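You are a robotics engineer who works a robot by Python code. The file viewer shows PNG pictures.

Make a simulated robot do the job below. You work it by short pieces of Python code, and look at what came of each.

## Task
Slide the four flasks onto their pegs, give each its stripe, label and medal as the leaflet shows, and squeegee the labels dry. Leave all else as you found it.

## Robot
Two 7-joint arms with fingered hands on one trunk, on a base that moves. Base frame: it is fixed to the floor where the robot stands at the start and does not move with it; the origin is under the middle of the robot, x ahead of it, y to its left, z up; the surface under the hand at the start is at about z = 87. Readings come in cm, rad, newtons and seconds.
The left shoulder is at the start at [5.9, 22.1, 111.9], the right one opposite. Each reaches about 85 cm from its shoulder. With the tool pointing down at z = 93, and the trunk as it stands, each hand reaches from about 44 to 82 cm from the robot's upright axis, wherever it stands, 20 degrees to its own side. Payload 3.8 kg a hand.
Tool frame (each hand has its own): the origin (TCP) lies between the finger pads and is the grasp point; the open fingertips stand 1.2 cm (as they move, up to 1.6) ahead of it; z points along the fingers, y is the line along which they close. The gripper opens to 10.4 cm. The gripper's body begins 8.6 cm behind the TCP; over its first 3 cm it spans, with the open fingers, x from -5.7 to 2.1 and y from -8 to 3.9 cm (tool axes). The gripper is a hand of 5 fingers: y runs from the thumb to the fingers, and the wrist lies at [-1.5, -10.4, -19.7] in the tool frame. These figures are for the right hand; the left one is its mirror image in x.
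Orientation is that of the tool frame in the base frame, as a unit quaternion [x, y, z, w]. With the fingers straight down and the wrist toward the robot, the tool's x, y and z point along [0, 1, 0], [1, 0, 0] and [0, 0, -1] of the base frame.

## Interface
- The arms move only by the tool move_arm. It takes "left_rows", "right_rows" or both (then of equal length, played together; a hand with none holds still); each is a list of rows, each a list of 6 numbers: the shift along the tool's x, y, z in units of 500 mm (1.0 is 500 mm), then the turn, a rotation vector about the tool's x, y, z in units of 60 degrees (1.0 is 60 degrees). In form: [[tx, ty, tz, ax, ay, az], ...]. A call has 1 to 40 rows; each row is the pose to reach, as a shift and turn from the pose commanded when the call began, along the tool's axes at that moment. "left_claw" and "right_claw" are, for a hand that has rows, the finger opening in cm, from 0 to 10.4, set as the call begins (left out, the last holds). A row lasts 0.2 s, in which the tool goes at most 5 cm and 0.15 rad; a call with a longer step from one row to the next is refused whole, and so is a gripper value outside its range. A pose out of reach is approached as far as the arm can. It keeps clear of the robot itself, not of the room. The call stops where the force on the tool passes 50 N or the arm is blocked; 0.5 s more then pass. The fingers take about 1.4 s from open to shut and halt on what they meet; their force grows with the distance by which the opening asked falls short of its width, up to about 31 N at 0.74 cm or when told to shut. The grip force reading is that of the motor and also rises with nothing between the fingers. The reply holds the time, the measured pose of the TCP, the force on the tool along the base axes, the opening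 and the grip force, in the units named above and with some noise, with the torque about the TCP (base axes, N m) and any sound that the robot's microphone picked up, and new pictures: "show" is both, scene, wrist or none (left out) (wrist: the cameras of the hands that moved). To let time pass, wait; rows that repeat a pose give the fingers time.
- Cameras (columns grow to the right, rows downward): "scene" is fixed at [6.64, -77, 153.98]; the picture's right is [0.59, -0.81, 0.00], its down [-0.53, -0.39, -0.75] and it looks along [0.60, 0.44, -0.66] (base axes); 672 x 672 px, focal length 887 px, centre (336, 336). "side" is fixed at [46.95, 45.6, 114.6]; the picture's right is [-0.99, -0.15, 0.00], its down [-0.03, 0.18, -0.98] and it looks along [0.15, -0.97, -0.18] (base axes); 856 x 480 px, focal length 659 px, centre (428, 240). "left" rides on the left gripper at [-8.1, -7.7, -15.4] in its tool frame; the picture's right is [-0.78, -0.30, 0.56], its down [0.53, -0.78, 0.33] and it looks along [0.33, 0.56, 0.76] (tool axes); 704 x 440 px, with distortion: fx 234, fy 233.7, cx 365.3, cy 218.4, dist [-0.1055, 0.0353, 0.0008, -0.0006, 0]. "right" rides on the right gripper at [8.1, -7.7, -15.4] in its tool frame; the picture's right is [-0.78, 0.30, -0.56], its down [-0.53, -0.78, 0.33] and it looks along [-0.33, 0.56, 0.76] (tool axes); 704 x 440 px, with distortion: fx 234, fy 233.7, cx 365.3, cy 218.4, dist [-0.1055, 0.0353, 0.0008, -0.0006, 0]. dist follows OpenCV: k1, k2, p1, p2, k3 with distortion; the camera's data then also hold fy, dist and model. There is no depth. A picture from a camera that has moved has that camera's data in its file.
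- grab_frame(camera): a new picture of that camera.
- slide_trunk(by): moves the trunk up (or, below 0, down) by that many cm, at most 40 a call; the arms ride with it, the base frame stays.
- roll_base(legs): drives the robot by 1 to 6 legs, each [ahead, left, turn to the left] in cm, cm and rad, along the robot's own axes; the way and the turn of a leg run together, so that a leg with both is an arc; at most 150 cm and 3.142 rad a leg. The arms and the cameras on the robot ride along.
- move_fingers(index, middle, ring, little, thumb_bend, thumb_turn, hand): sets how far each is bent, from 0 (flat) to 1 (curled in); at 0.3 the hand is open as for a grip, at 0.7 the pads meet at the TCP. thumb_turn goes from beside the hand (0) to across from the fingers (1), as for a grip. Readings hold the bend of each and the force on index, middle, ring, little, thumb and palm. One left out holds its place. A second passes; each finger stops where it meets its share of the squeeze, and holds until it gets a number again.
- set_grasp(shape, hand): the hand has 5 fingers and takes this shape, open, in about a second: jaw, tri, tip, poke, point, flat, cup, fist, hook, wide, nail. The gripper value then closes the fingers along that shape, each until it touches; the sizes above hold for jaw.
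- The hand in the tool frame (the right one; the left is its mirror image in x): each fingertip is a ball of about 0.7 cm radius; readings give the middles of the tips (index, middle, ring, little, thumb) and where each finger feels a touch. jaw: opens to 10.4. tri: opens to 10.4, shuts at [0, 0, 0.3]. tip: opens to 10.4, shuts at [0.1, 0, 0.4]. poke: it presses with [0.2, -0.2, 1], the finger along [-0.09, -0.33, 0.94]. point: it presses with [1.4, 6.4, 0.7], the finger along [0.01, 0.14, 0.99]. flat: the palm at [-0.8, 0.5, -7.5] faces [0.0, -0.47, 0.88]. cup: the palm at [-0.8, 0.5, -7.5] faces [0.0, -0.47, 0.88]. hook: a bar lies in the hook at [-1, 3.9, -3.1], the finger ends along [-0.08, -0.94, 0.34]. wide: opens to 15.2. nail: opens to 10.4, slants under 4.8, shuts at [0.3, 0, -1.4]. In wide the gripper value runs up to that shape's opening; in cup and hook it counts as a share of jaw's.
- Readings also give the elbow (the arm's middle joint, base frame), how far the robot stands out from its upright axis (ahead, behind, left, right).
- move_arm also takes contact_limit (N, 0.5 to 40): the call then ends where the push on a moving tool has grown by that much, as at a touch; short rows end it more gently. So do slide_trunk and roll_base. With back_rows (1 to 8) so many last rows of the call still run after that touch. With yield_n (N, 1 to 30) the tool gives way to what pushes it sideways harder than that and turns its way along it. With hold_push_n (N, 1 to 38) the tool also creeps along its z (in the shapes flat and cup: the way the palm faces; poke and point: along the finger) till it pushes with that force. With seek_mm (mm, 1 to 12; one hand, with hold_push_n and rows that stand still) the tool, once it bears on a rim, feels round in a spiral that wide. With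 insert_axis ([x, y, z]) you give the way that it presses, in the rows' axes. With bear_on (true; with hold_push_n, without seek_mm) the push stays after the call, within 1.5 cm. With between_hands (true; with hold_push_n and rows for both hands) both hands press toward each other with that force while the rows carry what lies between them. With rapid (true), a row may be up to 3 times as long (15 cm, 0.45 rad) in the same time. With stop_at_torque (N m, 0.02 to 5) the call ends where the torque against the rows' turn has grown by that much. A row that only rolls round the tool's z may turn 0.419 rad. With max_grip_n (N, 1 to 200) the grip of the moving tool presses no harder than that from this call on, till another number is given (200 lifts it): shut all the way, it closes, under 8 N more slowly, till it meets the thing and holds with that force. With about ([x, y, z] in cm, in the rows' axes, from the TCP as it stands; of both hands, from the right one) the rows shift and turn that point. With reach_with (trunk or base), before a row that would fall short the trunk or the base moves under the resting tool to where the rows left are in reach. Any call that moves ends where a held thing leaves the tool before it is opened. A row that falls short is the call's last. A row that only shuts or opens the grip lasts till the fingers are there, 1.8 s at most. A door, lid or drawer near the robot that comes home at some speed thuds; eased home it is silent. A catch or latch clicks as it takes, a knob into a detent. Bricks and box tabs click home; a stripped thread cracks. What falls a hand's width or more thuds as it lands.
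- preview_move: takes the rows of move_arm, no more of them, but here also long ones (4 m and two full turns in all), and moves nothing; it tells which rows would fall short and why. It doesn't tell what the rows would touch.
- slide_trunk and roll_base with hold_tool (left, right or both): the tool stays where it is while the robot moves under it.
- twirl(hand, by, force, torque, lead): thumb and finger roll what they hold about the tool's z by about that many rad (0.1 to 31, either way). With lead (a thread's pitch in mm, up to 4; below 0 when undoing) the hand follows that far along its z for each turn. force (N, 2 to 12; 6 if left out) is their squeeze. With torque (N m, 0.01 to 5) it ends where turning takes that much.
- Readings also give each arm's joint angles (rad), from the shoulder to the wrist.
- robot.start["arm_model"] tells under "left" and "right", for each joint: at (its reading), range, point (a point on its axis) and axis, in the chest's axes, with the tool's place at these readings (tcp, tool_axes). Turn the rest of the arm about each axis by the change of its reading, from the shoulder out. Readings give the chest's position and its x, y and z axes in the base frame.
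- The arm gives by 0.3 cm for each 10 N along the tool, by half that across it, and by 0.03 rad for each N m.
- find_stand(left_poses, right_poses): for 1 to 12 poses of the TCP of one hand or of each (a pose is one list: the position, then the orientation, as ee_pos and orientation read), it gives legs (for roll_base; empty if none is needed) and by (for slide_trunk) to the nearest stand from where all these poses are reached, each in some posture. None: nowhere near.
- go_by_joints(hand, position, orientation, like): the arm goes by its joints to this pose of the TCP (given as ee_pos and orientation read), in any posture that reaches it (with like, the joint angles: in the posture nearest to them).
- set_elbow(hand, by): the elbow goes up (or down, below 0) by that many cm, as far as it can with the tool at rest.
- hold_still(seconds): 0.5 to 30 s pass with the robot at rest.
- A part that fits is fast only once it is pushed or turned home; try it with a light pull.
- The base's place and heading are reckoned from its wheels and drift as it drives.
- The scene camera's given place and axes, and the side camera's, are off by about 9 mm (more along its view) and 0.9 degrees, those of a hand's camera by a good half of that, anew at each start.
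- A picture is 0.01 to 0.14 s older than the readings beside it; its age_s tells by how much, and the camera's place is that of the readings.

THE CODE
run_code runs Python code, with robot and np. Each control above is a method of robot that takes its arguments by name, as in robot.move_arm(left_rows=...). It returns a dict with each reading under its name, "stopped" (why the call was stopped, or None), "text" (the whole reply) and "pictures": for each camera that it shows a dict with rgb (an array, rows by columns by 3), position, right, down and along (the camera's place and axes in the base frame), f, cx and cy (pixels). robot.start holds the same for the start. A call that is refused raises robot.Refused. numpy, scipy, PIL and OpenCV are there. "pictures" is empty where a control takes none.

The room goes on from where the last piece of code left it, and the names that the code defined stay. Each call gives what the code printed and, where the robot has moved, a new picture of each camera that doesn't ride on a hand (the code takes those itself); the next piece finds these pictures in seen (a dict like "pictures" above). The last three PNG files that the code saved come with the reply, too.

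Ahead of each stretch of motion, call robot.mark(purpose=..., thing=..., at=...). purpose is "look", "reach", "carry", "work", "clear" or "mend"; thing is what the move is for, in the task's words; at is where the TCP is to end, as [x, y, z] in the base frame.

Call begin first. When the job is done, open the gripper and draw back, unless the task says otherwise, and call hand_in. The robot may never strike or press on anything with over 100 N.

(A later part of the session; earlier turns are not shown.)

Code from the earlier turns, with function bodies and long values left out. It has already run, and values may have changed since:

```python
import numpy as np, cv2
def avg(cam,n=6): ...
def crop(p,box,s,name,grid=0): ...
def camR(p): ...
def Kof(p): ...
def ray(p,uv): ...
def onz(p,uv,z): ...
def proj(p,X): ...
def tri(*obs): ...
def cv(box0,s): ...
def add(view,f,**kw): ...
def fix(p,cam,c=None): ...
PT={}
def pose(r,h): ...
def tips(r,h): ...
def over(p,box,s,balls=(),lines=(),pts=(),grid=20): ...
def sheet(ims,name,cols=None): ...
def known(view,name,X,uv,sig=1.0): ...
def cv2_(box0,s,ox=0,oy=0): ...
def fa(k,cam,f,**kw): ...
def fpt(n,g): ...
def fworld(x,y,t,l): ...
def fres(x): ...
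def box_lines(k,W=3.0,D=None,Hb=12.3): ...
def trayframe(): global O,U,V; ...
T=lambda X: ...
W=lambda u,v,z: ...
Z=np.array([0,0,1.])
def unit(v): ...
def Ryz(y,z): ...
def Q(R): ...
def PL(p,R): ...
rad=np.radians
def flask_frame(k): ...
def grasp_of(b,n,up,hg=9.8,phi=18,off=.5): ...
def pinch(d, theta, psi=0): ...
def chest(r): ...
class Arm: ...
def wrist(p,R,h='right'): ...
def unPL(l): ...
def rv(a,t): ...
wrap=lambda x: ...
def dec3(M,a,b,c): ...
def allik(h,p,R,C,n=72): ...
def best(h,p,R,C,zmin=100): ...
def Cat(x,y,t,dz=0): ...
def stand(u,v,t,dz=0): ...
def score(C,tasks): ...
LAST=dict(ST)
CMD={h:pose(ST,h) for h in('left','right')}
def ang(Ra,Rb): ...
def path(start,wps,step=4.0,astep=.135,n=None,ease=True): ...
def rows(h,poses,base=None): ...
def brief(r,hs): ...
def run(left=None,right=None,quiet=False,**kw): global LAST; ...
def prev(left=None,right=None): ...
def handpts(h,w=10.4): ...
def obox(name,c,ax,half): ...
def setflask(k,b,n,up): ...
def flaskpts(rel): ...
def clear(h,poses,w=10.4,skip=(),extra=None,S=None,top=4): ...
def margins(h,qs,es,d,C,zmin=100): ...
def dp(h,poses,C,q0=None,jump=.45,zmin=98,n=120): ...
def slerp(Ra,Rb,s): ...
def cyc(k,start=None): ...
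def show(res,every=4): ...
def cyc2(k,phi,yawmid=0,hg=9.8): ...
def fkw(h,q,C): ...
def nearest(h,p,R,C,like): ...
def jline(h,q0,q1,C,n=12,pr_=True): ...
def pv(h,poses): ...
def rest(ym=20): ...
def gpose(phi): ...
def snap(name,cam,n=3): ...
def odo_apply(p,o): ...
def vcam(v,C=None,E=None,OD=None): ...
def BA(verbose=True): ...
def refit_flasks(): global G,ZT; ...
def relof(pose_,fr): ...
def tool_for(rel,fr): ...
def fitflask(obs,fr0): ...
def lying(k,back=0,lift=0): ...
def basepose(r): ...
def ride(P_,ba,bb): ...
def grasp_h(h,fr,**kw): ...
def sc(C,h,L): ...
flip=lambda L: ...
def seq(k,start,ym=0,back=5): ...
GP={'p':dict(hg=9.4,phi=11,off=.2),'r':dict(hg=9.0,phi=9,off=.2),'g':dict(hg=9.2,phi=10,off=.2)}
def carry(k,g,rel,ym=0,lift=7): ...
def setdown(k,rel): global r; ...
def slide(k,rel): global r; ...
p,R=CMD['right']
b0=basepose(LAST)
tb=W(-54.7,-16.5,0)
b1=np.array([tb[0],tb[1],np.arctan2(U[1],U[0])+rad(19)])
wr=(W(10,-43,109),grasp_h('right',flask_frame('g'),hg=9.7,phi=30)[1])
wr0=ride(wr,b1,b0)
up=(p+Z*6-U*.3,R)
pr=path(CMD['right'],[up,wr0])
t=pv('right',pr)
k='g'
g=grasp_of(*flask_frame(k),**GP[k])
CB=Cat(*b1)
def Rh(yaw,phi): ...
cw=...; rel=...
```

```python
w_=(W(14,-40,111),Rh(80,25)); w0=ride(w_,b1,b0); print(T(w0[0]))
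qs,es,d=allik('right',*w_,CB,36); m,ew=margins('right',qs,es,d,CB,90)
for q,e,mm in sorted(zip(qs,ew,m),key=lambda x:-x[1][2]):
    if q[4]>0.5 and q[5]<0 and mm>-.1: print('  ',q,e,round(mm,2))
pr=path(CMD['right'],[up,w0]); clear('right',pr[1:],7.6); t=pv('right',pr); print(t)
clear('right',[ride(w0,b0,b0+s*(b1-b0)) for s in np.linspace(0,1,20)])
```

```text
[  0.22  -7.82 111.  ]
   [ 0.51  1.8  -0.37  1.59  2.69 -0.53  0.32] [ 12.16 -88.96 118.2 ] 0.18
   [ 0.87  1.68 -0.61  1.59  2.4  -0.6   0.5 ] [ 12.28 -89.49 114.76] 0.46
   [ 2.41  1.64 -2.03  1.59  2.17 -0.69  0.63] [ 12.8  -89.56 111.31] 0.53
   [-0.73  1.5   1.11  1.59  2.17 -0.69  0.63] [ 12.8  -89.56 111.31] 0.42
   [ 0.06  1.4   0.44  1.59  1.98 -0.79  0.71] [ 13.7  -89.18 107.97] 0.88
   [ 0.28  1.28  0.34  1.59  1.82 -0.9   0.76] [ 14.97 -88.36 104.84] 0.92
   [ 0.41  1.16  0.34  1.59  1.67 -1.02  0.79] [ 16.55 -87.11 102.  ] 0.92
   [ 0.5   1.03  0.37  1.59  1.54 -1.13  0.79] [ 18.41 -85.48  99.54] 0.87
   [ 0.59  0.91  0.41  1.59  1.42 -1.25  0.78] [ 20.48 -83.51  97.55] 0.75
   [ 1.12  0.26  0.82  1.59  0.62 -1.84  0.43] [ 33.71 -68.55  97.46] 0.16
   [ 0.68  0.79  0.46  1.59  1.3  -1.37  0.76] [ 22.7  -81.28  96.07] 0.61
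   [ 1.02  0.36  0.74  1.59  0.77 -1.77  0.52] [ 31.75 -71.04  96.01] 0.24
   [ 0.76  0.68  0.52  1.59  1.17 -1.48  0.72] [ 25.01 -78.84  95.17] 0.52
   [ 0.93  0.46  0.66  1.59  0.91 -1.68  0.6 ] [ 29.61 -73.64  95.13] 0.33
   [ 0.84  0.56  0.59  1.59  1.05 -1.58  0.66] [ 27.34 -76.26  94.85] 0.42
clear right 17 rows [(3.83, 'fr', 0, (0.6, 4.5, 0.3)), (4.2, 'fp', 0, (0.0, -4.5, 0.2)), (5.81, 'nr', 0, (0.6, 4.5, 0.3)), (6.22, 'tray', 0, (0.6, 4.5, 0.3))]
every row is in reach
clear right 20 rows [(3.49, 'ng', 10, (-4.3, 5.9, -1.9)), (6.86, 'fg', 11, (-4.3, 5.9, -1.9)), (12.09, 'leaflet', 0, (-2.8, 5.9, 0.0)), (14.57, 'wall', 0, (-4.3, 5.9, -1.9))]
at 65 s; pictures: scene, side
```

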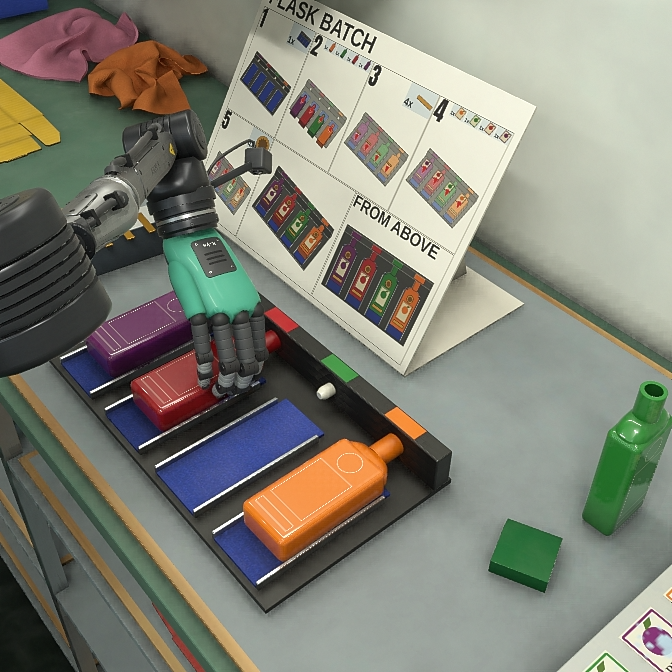

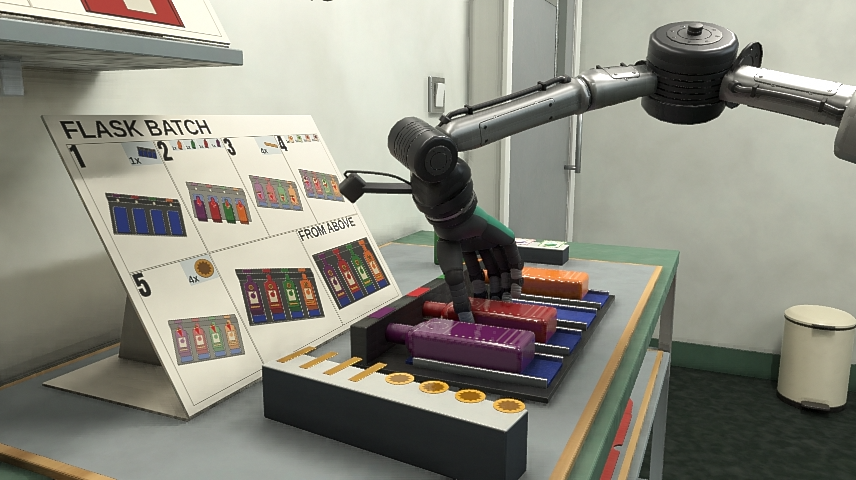

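```python
for pos,yaw in [((10,-30,111),55),((14,-32,111),65)]:
    w_=(W(*pos),Rh(yaw,25)); w0=ride(w_,b1,b0); print(T(w0[0]))
    qs,es,d=allik('right',*w_,CB,36); m,ew=margins('right',qs,es,d,CB,90)
    for q,e,mm in sorted(zip(qs,ew,m),key=lambda x:-x[1][2]):
        if q[4]>0.3 and q[5]<0 and mm>-.1 and q[1]<1.6 and e[1]<-75: print('  ',q,e,round(mm,2))
    pr=path(CMD['right'],[up,w0]); clear('right',pr[1:],7.6); t=pv('right',pr); print(t)
    clear('right',[ride(w0,b0,b0+s*(b1-b0)) for s in np.linspace(0,1,20)])
```

```text
[ -3.15   2.41 111.  ]
   [ 0.04  1.4   0.4   2.2   0.78 -0.92  2.11] [ 13.64 -89.16 107.73] 0.31
   [ 0.25  1.24  0.26  2.2   0.76 -1.02  1.98] [ 14.93 -87.99 103.52] 0.31
   [ 0.35  1.09  0.23  2.2   0.73 -1.12  1.86] [ 16.43 -86.14  99.64] 0.31
   [ 0.42  0.93  0.23  2.2   0.68 -1.22  1.74] [ 18.09 -83.65  96.21] 0.31
   [ 0.48  0.77  0.25  2.2   0.63 -1.31  1.61] [ 19.86 -80.61  93.33] 0.31
   [ 0.54  0.61  0.28  2.2   0.56 -1.39  1.49] [ 21.69 -77.1   91.1 ] 0.11
clear right 15 rows [(3.86, 'fr', 0, (0.6, 4.5, 0.3)), (4.22, 'fp', 0, (0.0, -4.5, 0.2)), (5.83, 'nr', 0, (0.6, 4.5, 0.3)), (6.25, 'tray', 0, (0.6, 4.5, 0.3))]
every row is in reach
clear right 20 rows [(3.46, 'ng', 16, (-4.3, 5.9, -1.9)), (6.86, 'fg', 17, (-4.3, 5.9, -1.9)), (13.16, 'leaflet', 6, (-1.1, 5.9, 0.4)), (14.17, 'wall', 3, (-4.3, 5.9, -1.9))]
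[  0.72   0.16 111.  ]
   [ 0.07  1.49  0.32  1.94  1.18 -0.63  1.71] [ 14.13 -89.35 110.36] 0.58
   [ 0.32  1.35  0.17  1.94  1.14 -0.75  1.62] [ 15.17 -88.67 106.42] 0.58
   [ 0.4   1.2   0.17  1.94  1.09 -0.87  1.54] [ 16.5  -87.38 102.72] 0.58
   [ 0.47  1.05  0.2   1.94  1.03 -0.99  1.46] [ 18.07 -85.51  99.38] 0.58
   [ 0.53  0.9   0.24  1.94  0.96 -1.1   1.37] [ 19.84 -83.13  96.5 ] 0.58
   [ 0.59  0.76  0.29  1.94  0.89 -1.21  1.28] [ 21.76 -80.29  94.17] 0.42
   [ 0.65  0.61  0.34  1.94  0.81 -1.32  1.19] [ 23.76 -77.1   92.46] 0.25
clear right 15 rows [(4.12, 'fr', 0, (0.6, 4.5, 0.3)), (4.48, 'fp', 0, (0.0, -4.5, 0.2)), (6.04, 'nr', 0, (0.6, 4.5, 0.3)), (6.53, 'tray', 0, (0.6, 4.5, 0.3))]
every row is in reach
clear right 20 rows [(3.97, 'ng', 14, (-4.3, 5.9, -1.9)), (6.87, 'fg', 14, (-4.3, 5.9, -1.9)), (9.98, 'leaflet', 4, (-1.1, 5.9, 0.4)), (14.39, 'wall', 0, (-4.3, 5.9, -1.9))]
at 65 s; pictures: scene, side
```

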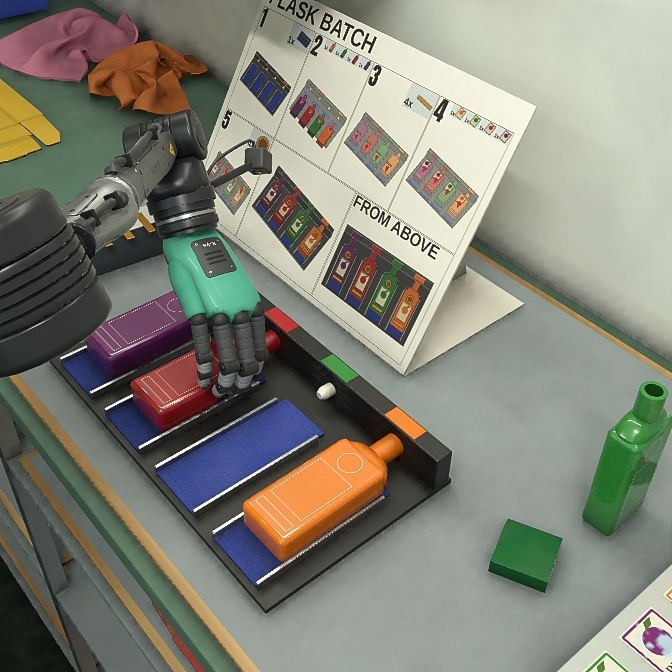

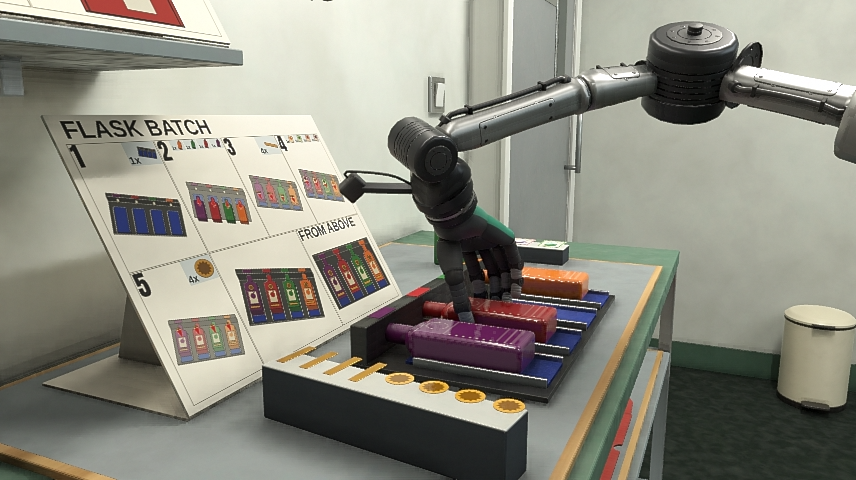

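```python
Cn=chest(LAST); qn=np.array(LAST['right_joint angles'])
for pos,yaw in [((14,-40,111),80),((12,-42,112),90)]:
    w_=(W(*pos),Rh(yaw,25)); w0=ride(w_,b1,b0)
    up=(p+Z*13-U*3,slerp(R,w0[1],.15)); qa=nearest('right',*up,Cn,qn); qb=nearest('right',*w0,Cn,np.array([.41,1.16,.34,1.59,1.67,-1.02,.79])); print(qa,qb)
    L=jline('right',qa,qb,Cn,9); clear('right',L)
```

```text
[ 2.44  0.81 -2.09  1.66  1.66 -1.93  2.31] [ 0.42  1.17  0.33  1.58  1.69 -1.02  0.78]
   [ 50.88 -29.84 104.27] z [-0.    0.13 -0.99] elbow [ 23.85 -41.51 124.44]
   [ 52.32 -23.19 101.9 ] z [-0.09  0.38 -0.92] elbow [ 25.56 -42.25 120.07]
   [ 53.36 -18.77 101.53] z [-0.15  0.58 -0.8 ] elbow [ 26.04 -43.14 115.65]
   [ 54.65 -17.21 102.51] z [-0.17  0.73 -0.66] elbow [ 25.35 -44.14 111.47]
   [ 56.27 -18.69 104.05] z [-0.14  0.84 -0.53] elbow [ 23.64 -45.22 107.81]
   [ 57.83 -22.94 105.6 ] z [-0.04  0.9  -0.44] elbow [ 21.11 -46.33 104.91]
   [ 58.78 -29.3  107.04] z [ 0.09  0.91 -0.39] elbow [ 18.   -47.42 102.93]
   [ 58.68 -36.89 108.67] z [ 0.26  0.88 -0.39] elbow [ 14.64 -48.41 101.96]
   [ 57.43 -44.73 111.  ] z [ 0.44  0.79 -0.42] elbow [ 11.34 -49.29 102.  ]
clear right 9 rows [(4.54, 'fp', 3, (-2.8, 5.9, 0.0)), (5.67, 'fr', 2, (-2.8, 5.9, 0.0)), (6.02, 'np', 3, (-1.1, 5.9, 0.4)), (6.61, 'wall', 5, (-4.3, 5.9, -1.9))]
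[ 2.42  0.83 -2.05  1.66  1.64 -1.93  2.28] [ 0.56  1.16  0.3   1.42  1.85 -1.23  0.56]
   [ 50.88 -29.84 104.27] z [-0.01  0.14 -0.99] elbow [ 23.82 -41.89 123.89]
   [ 52.03 -23.99 102.84] z [-0.11  0.39 -0.92] elbow [ 25.28 -42.56 119.95]
   [ 52.88 -20.33 103.06] z [-0.2   0.58 -0.79] elbow [ 25.71 -43.38 115.99]
   [ 53.9  -19.3  104.33] z [-0.24  0.72 -0.66] elbow [ 25.16 -44.3  112.21]
   [ 55.12 -20.99 105.98] z [-0.22  0.81 -0.54] elbow [ 23.73 -45.3  108.84]
   [ 56.23 -25.1  107.54] z [-0.16  0.88 -0.45] elbow [ 21.57 -46.34 106.07]
   [ 56.78 -31.12 108.88] z [-0.04  0.91 -0.4 ] elbow [ 18.86 -47.35 104.04]
   [ 56.38 -38.33 110.23] z [ 0.11  0.91 -0.4 ] elbow [ 15.84 -48.3  102.84]
   [ 54.89 -45.98 112.  ] z [ 0.29  0.86 -0.42] elbow [ 12.75 -49.14 102.49]
clear right 9 rows [(6.09, 'fp', 2, (-1.1, 5.9, 0.4)), (6.46, 'fr', 2, (-2.8, 5.9, 0.0)), (7.56, 'np', 2, (0.6, 5.9, 0.3)), (8.47, 'nr', 1, (0.6, 5.9, 0.3))]
at 65 s; pictures: none, as the robot has not moved
```

```python
w_=(W(14,-27,111),Rh(35,25)); w0=ride(w_,b1,b0); up=(p+Z*6-U*.3,R)
pr=path(CMD['right'],[up,w0]); clear('right',pr[1:],7.6); t=pv('right',pr); print(t)
clear('right',[ride(w0,b0,b0+s*(b1-b0)) for s in np.linspace(0,1,20)])
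if 'every row' in t:
    robot.mark(purpose='clear',thing='red flask',at=up[0].tolist())
    r=run(right=[CMD['right']],right_claw=7.4,quiet=True)
    robot.mark(purpose='reach',thing='green flask',at=w0[0].tolist())
    r=run(right=pr); print(r['right_elbow'])
    dz=r['right_elbow'][2]-103
    if dz>4:
        r=robot.set_elbow(hand='right',by=-dz); LAST=r; brief(r,['right']); print(r['right_elbow'])
    k='g'; gg=grasp_of(*flask_frame(k),**GP[k]); rel=relof(gg,flask_frame(k)); cw=carry(k,gg,rel,lift=8)
    ap=[(W(11,-38,110),Rh(75,20)),(gg[0]+Z*3-gg[1][:,2]*4,gg[1]),gg]
    print(pv('right',[ride(x,b1,b0) for x in ap+cw+[tool_for(rel,lying(k))]]))
    f14=snap('r14','right'); l14=snap('l14','left'); s14=snap('sc14','scene',8); d14=snap('sd14','side',8)
    over(f14,(0,0,704,440),2,pts=list(PT.values())).save('a.png'); over(l14,(0,0,704,440),2,pts=list(PT.values())).save('b.png')
```

```text
clear right 14 rows [(3.82, 'fr', 0, (0.6, 4.5, 0.3)), (4.18, 'fp', 0, (0.0, -4.5, 0.2)), (5.8, 'nr', 0, (0.6, 4.5, 0.3)), (6.21, 'tray', 0, (0.6, 4.5, 0.3))]
every row is in reach
clear right 20 rows [(3.54, 'ng', 17, (-4.3, 5.9, -1.9)), (6.86, 'fg', 18, (-4.3, 5.9, -1.9)), (10.54, 'leaflet', 6, (-1.1, 5.9, 0.4)), (14.17, 'wall', 1, (-4.3, 5.9, -1.9))]
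right T [  1.2    4.96 110.95] dcmd [ 0.11 -0.23 -0.05] ang 0.25 F [-1.1, 0.1, -0.1] Tq [-0.06, -0.01, 0.01] w 7.57 g 0.0 ff [0.1, 0.0, 0.0, 0.0, 0.0, 0.0] q [ 2.35  1.27 -2.04  2.1   0.57 -1.23  2.73]
clock 70.0 stopped None []
[15.95, -49.17, 116.94]
right T [  1.23   5.13 110.84] dcmd [ 0.18 -0.07 -0.16] ang 0.25 F [-0.6, 1.3, 0.5] Tq [0.0, 0.0, 0.01] w 7.57 g 0.1 ff [0.0, 0.0, 0.0, 0.0, 0.0, 0.0] q [ 1.    1.08 -0.52  2.1   0.35 -1.44  2.31]
clock 72.4 stopped None []
[18.58, -47.27, 103.38]
right hand would fall short: row 6 (row 6: the arm would meet the other arm; short by 3.0 cm and 0.192 rad; another posture of the arm reaches the last pose; with reach_with the robot looks for a place from which the rows are in reach)
at 72 s; pictures: scene, side, a.png, b.png
```

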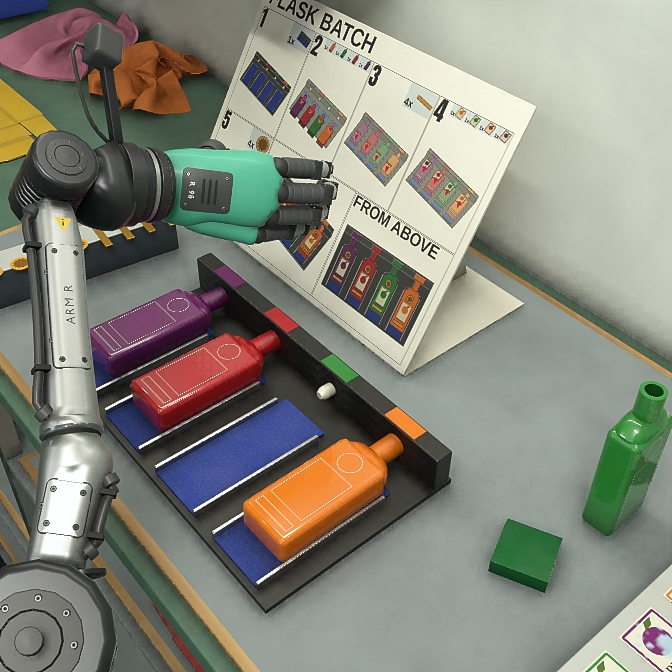

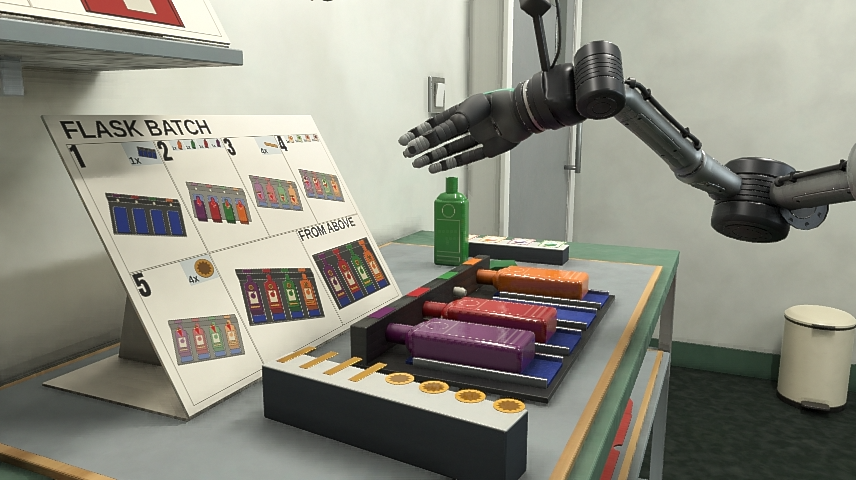

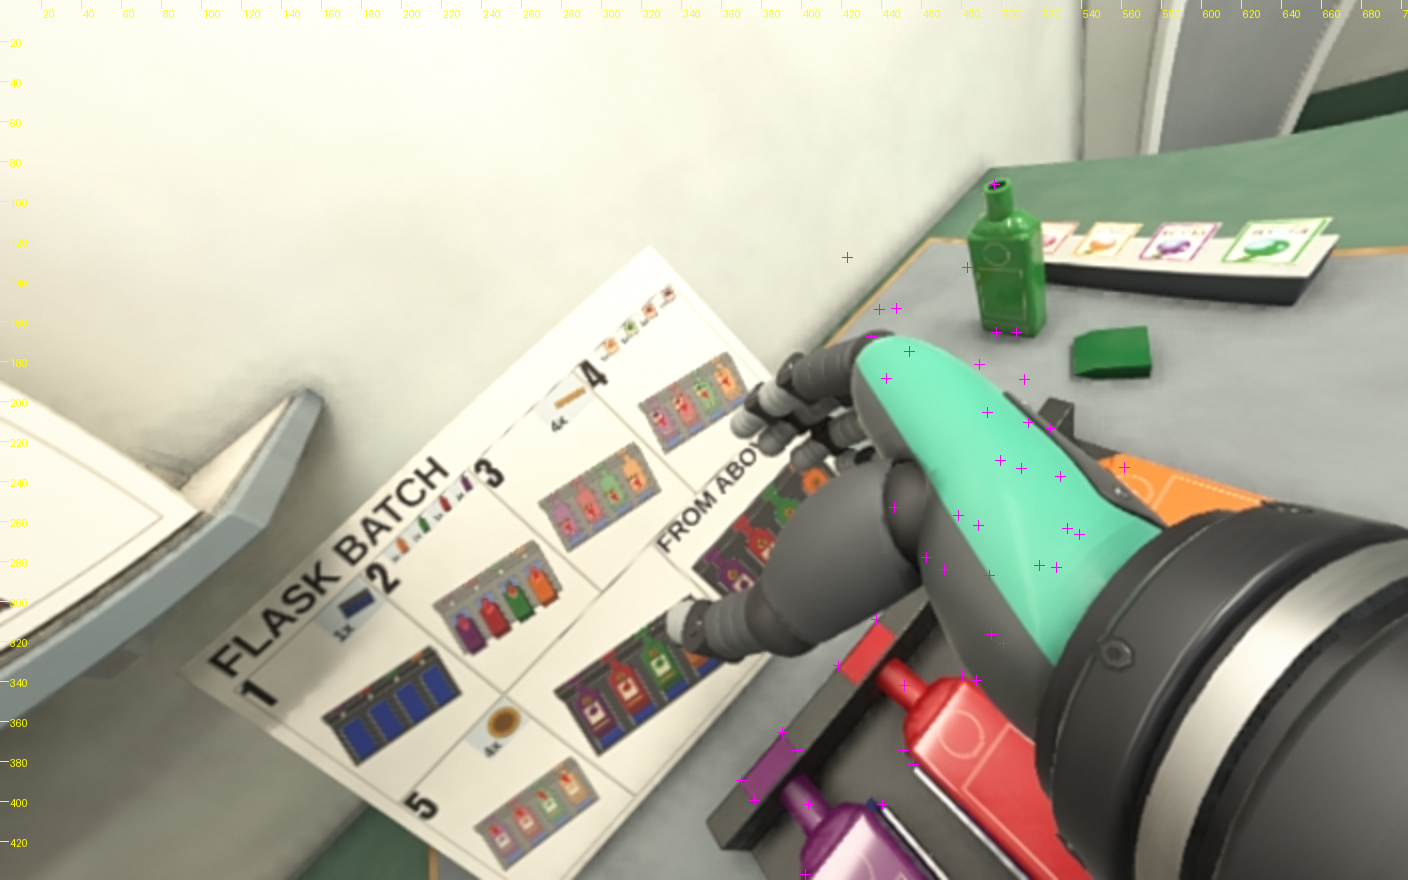

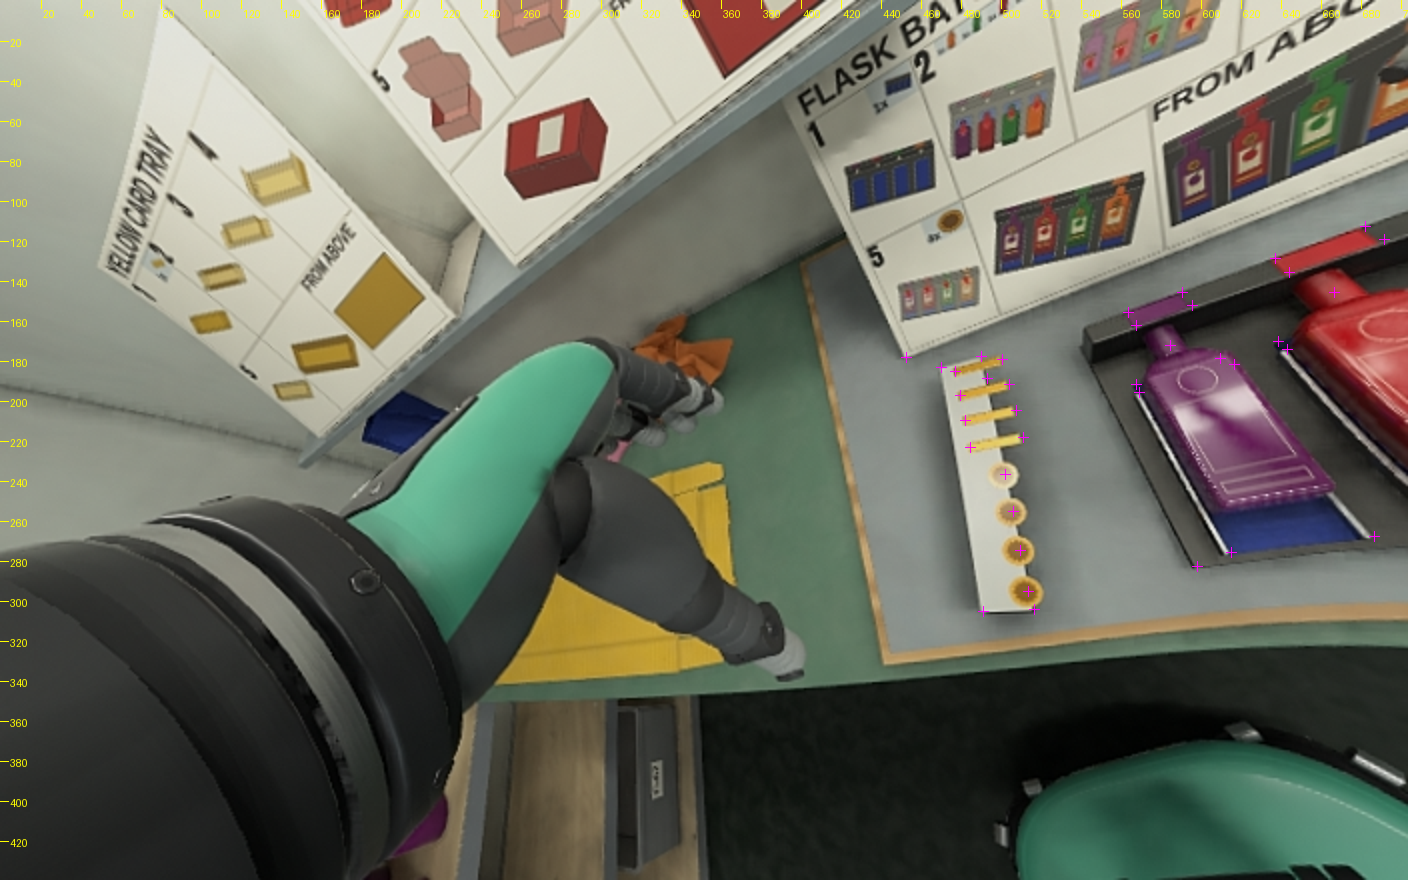

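```python
b0=basepose(LAST); turn=b1[2]-b0[2]; d=rv(Z,-b0[2]-turn/2)[0]@np.r_[b1[:2]-b0[:2],0]; print(d,turn)
print([T(x).round(1).tolist() for x in onz(l14,[(620,364),(700,390),(515,392),(590,371)],8)], onz(l14,[(620,364),(700,390),(515,392),(590,371)],8))
robot.mark(purpose='reach',thing='green flask',at=w_[0].tolist())
r=robot.roll_base(legs=[[float(d[0]),float(d[1]),float(turn)]]); LAST=r
print(r['text'][:0],basepose(r),b1,r['stopped'])
for h in CMD: CMD[h]=pose(r,h)
brief(r,['left','right'])
f15=snap('r15','right'); l15=snap('l15','left'); s15=snap('sc15','scene',8); d15=snap('sd15','side',8)
over(f15,(0,0,704,440),2,pts=list(PT.values())).save('a.png'); over(l15,(0,0,704,440),2,pts=list(PT.values())).save('b.png')
```

```text
[  0.86 -38.41   0.  ] 0.06272416745493314
[[-42.4, 7.9, 8.0], [-47.2, -4.9, 8.0], [-52.4, 44.9, 8.0], [-44.9, 17.1, 8.0]] [[ 20.38 -18.35   8.  ]
 [ 12.42 -29.55   8.  ]
 [ 20.49  19.9    8.  ]
 [ 20.42  -8.91   8.  ]]
 [  2.1  -38.43   0.06] [  2.15 -38.74   0.07] None
left T [ -5.72   7.   121.95] dcmd [0. 0. 0.] ang 0.0 F [-0.5, -0.1, -0.1] Tq [0.01, 0.0, -0.03] w 10.37 g 0.1 ff [0.0, 0.0, 0.0, 0.0, 0.0, 0.0] q [ 2.13  0.43 -1.16  1.46  1.29 -1.83  0.95]
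right T [ 14.05 -26.91 111.02] dcmd [0. 0. 0.] ang 0.0 F [-0.3, 0.2, -0.4] Tq [0.0, 0.03, -0.02] w 7.57 g 0.1 ff [0.0, 0.0, 0.0, 0.0, 0.0, 0.1] q [ 1.    1.08 -0.52  2.1   0.35 -1.44  2.31]
clock 75.5 stopped None []
at 75 s; pictures: scene, side, a.png, b.png
```

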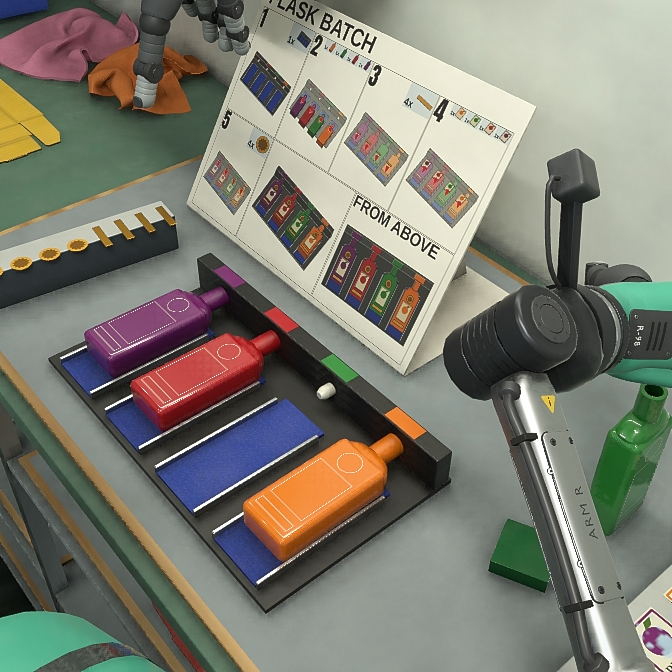

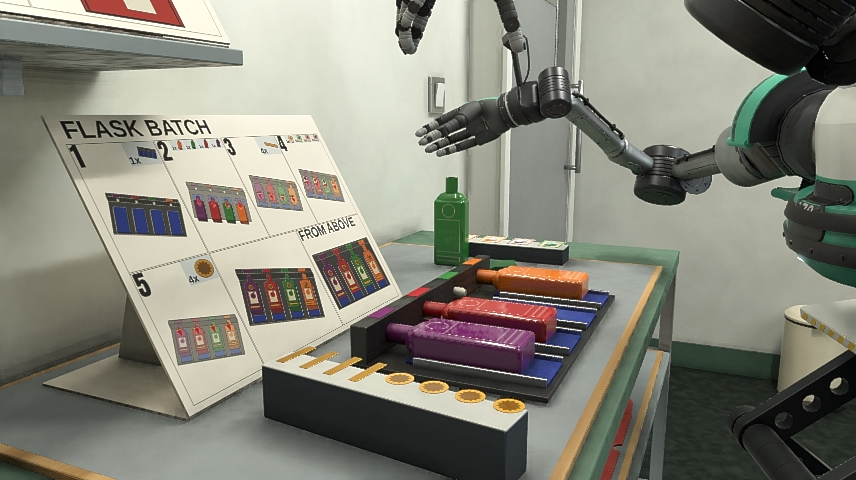

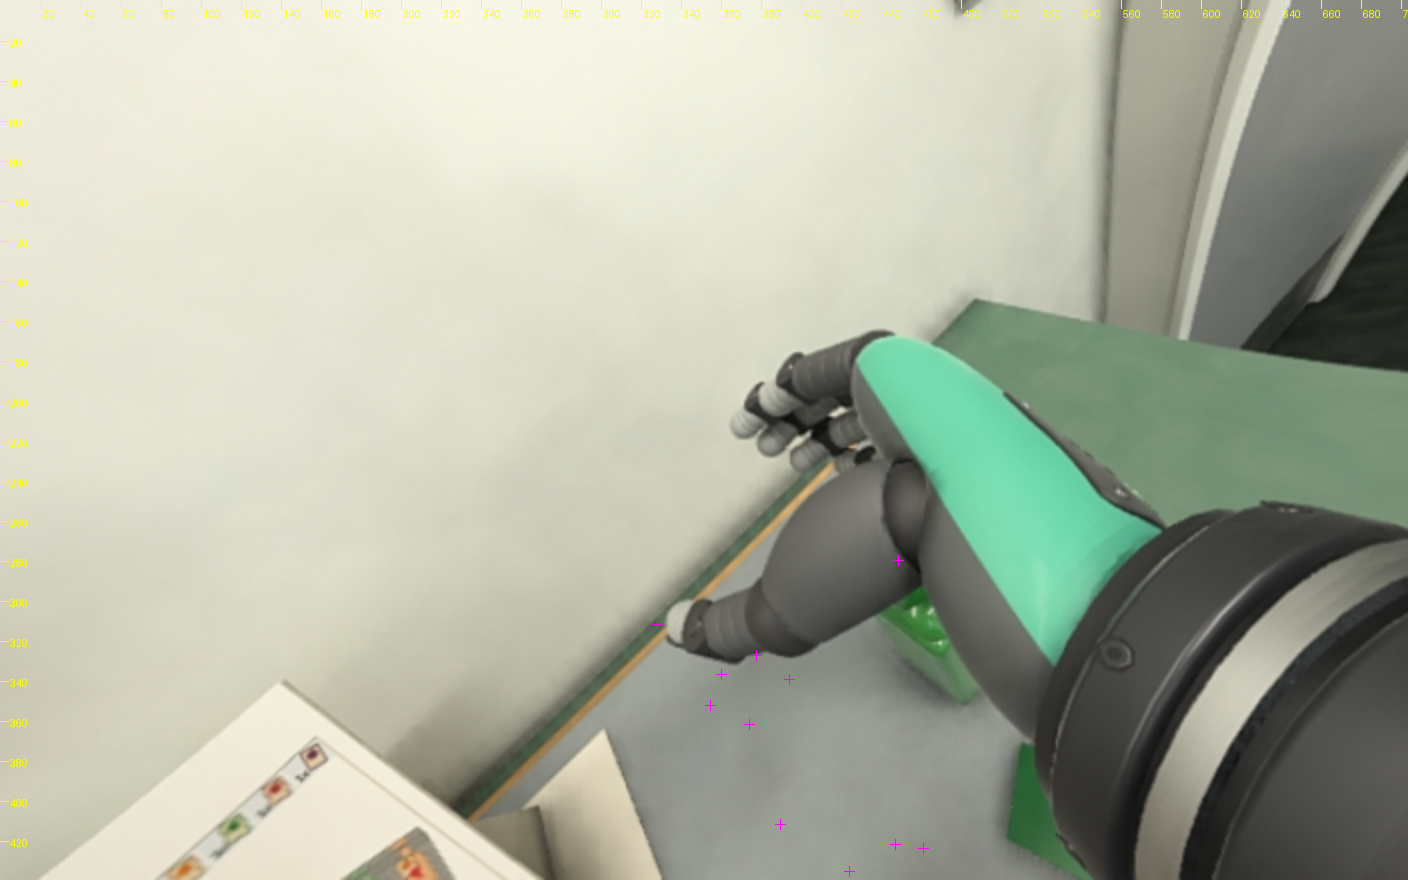

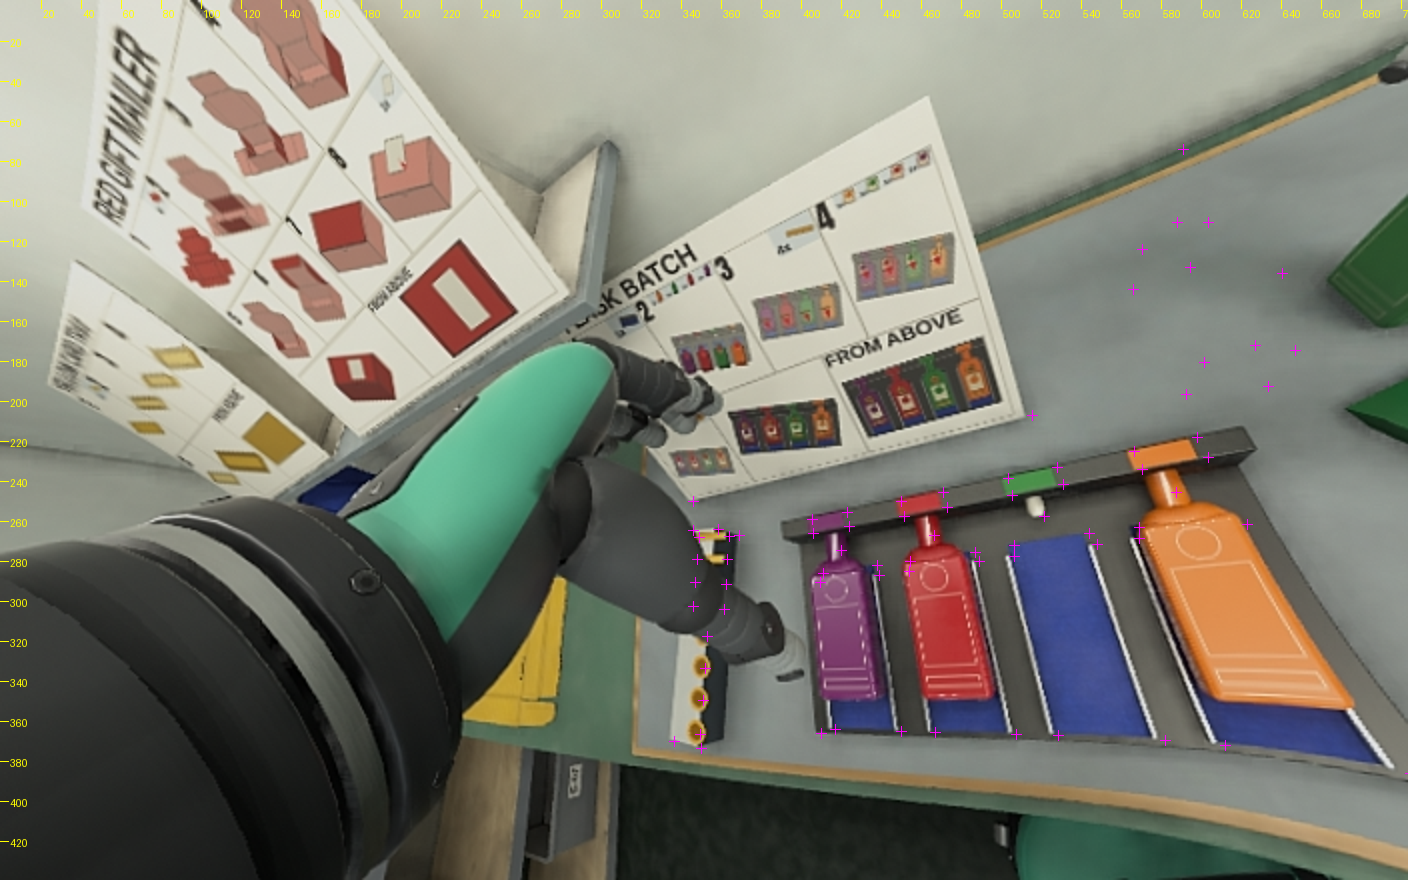

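```python
over(l15,(330,205,530,385),7.5,grid=10).save('a.png'); over(l15,(490,200,704,395),7,grid=10).save('b.png'); over(l14,(440,100,704,320),6,grid=10).save('c.png')
```

```text
at 75 s; pictures: a.png, b.png, c.png
```

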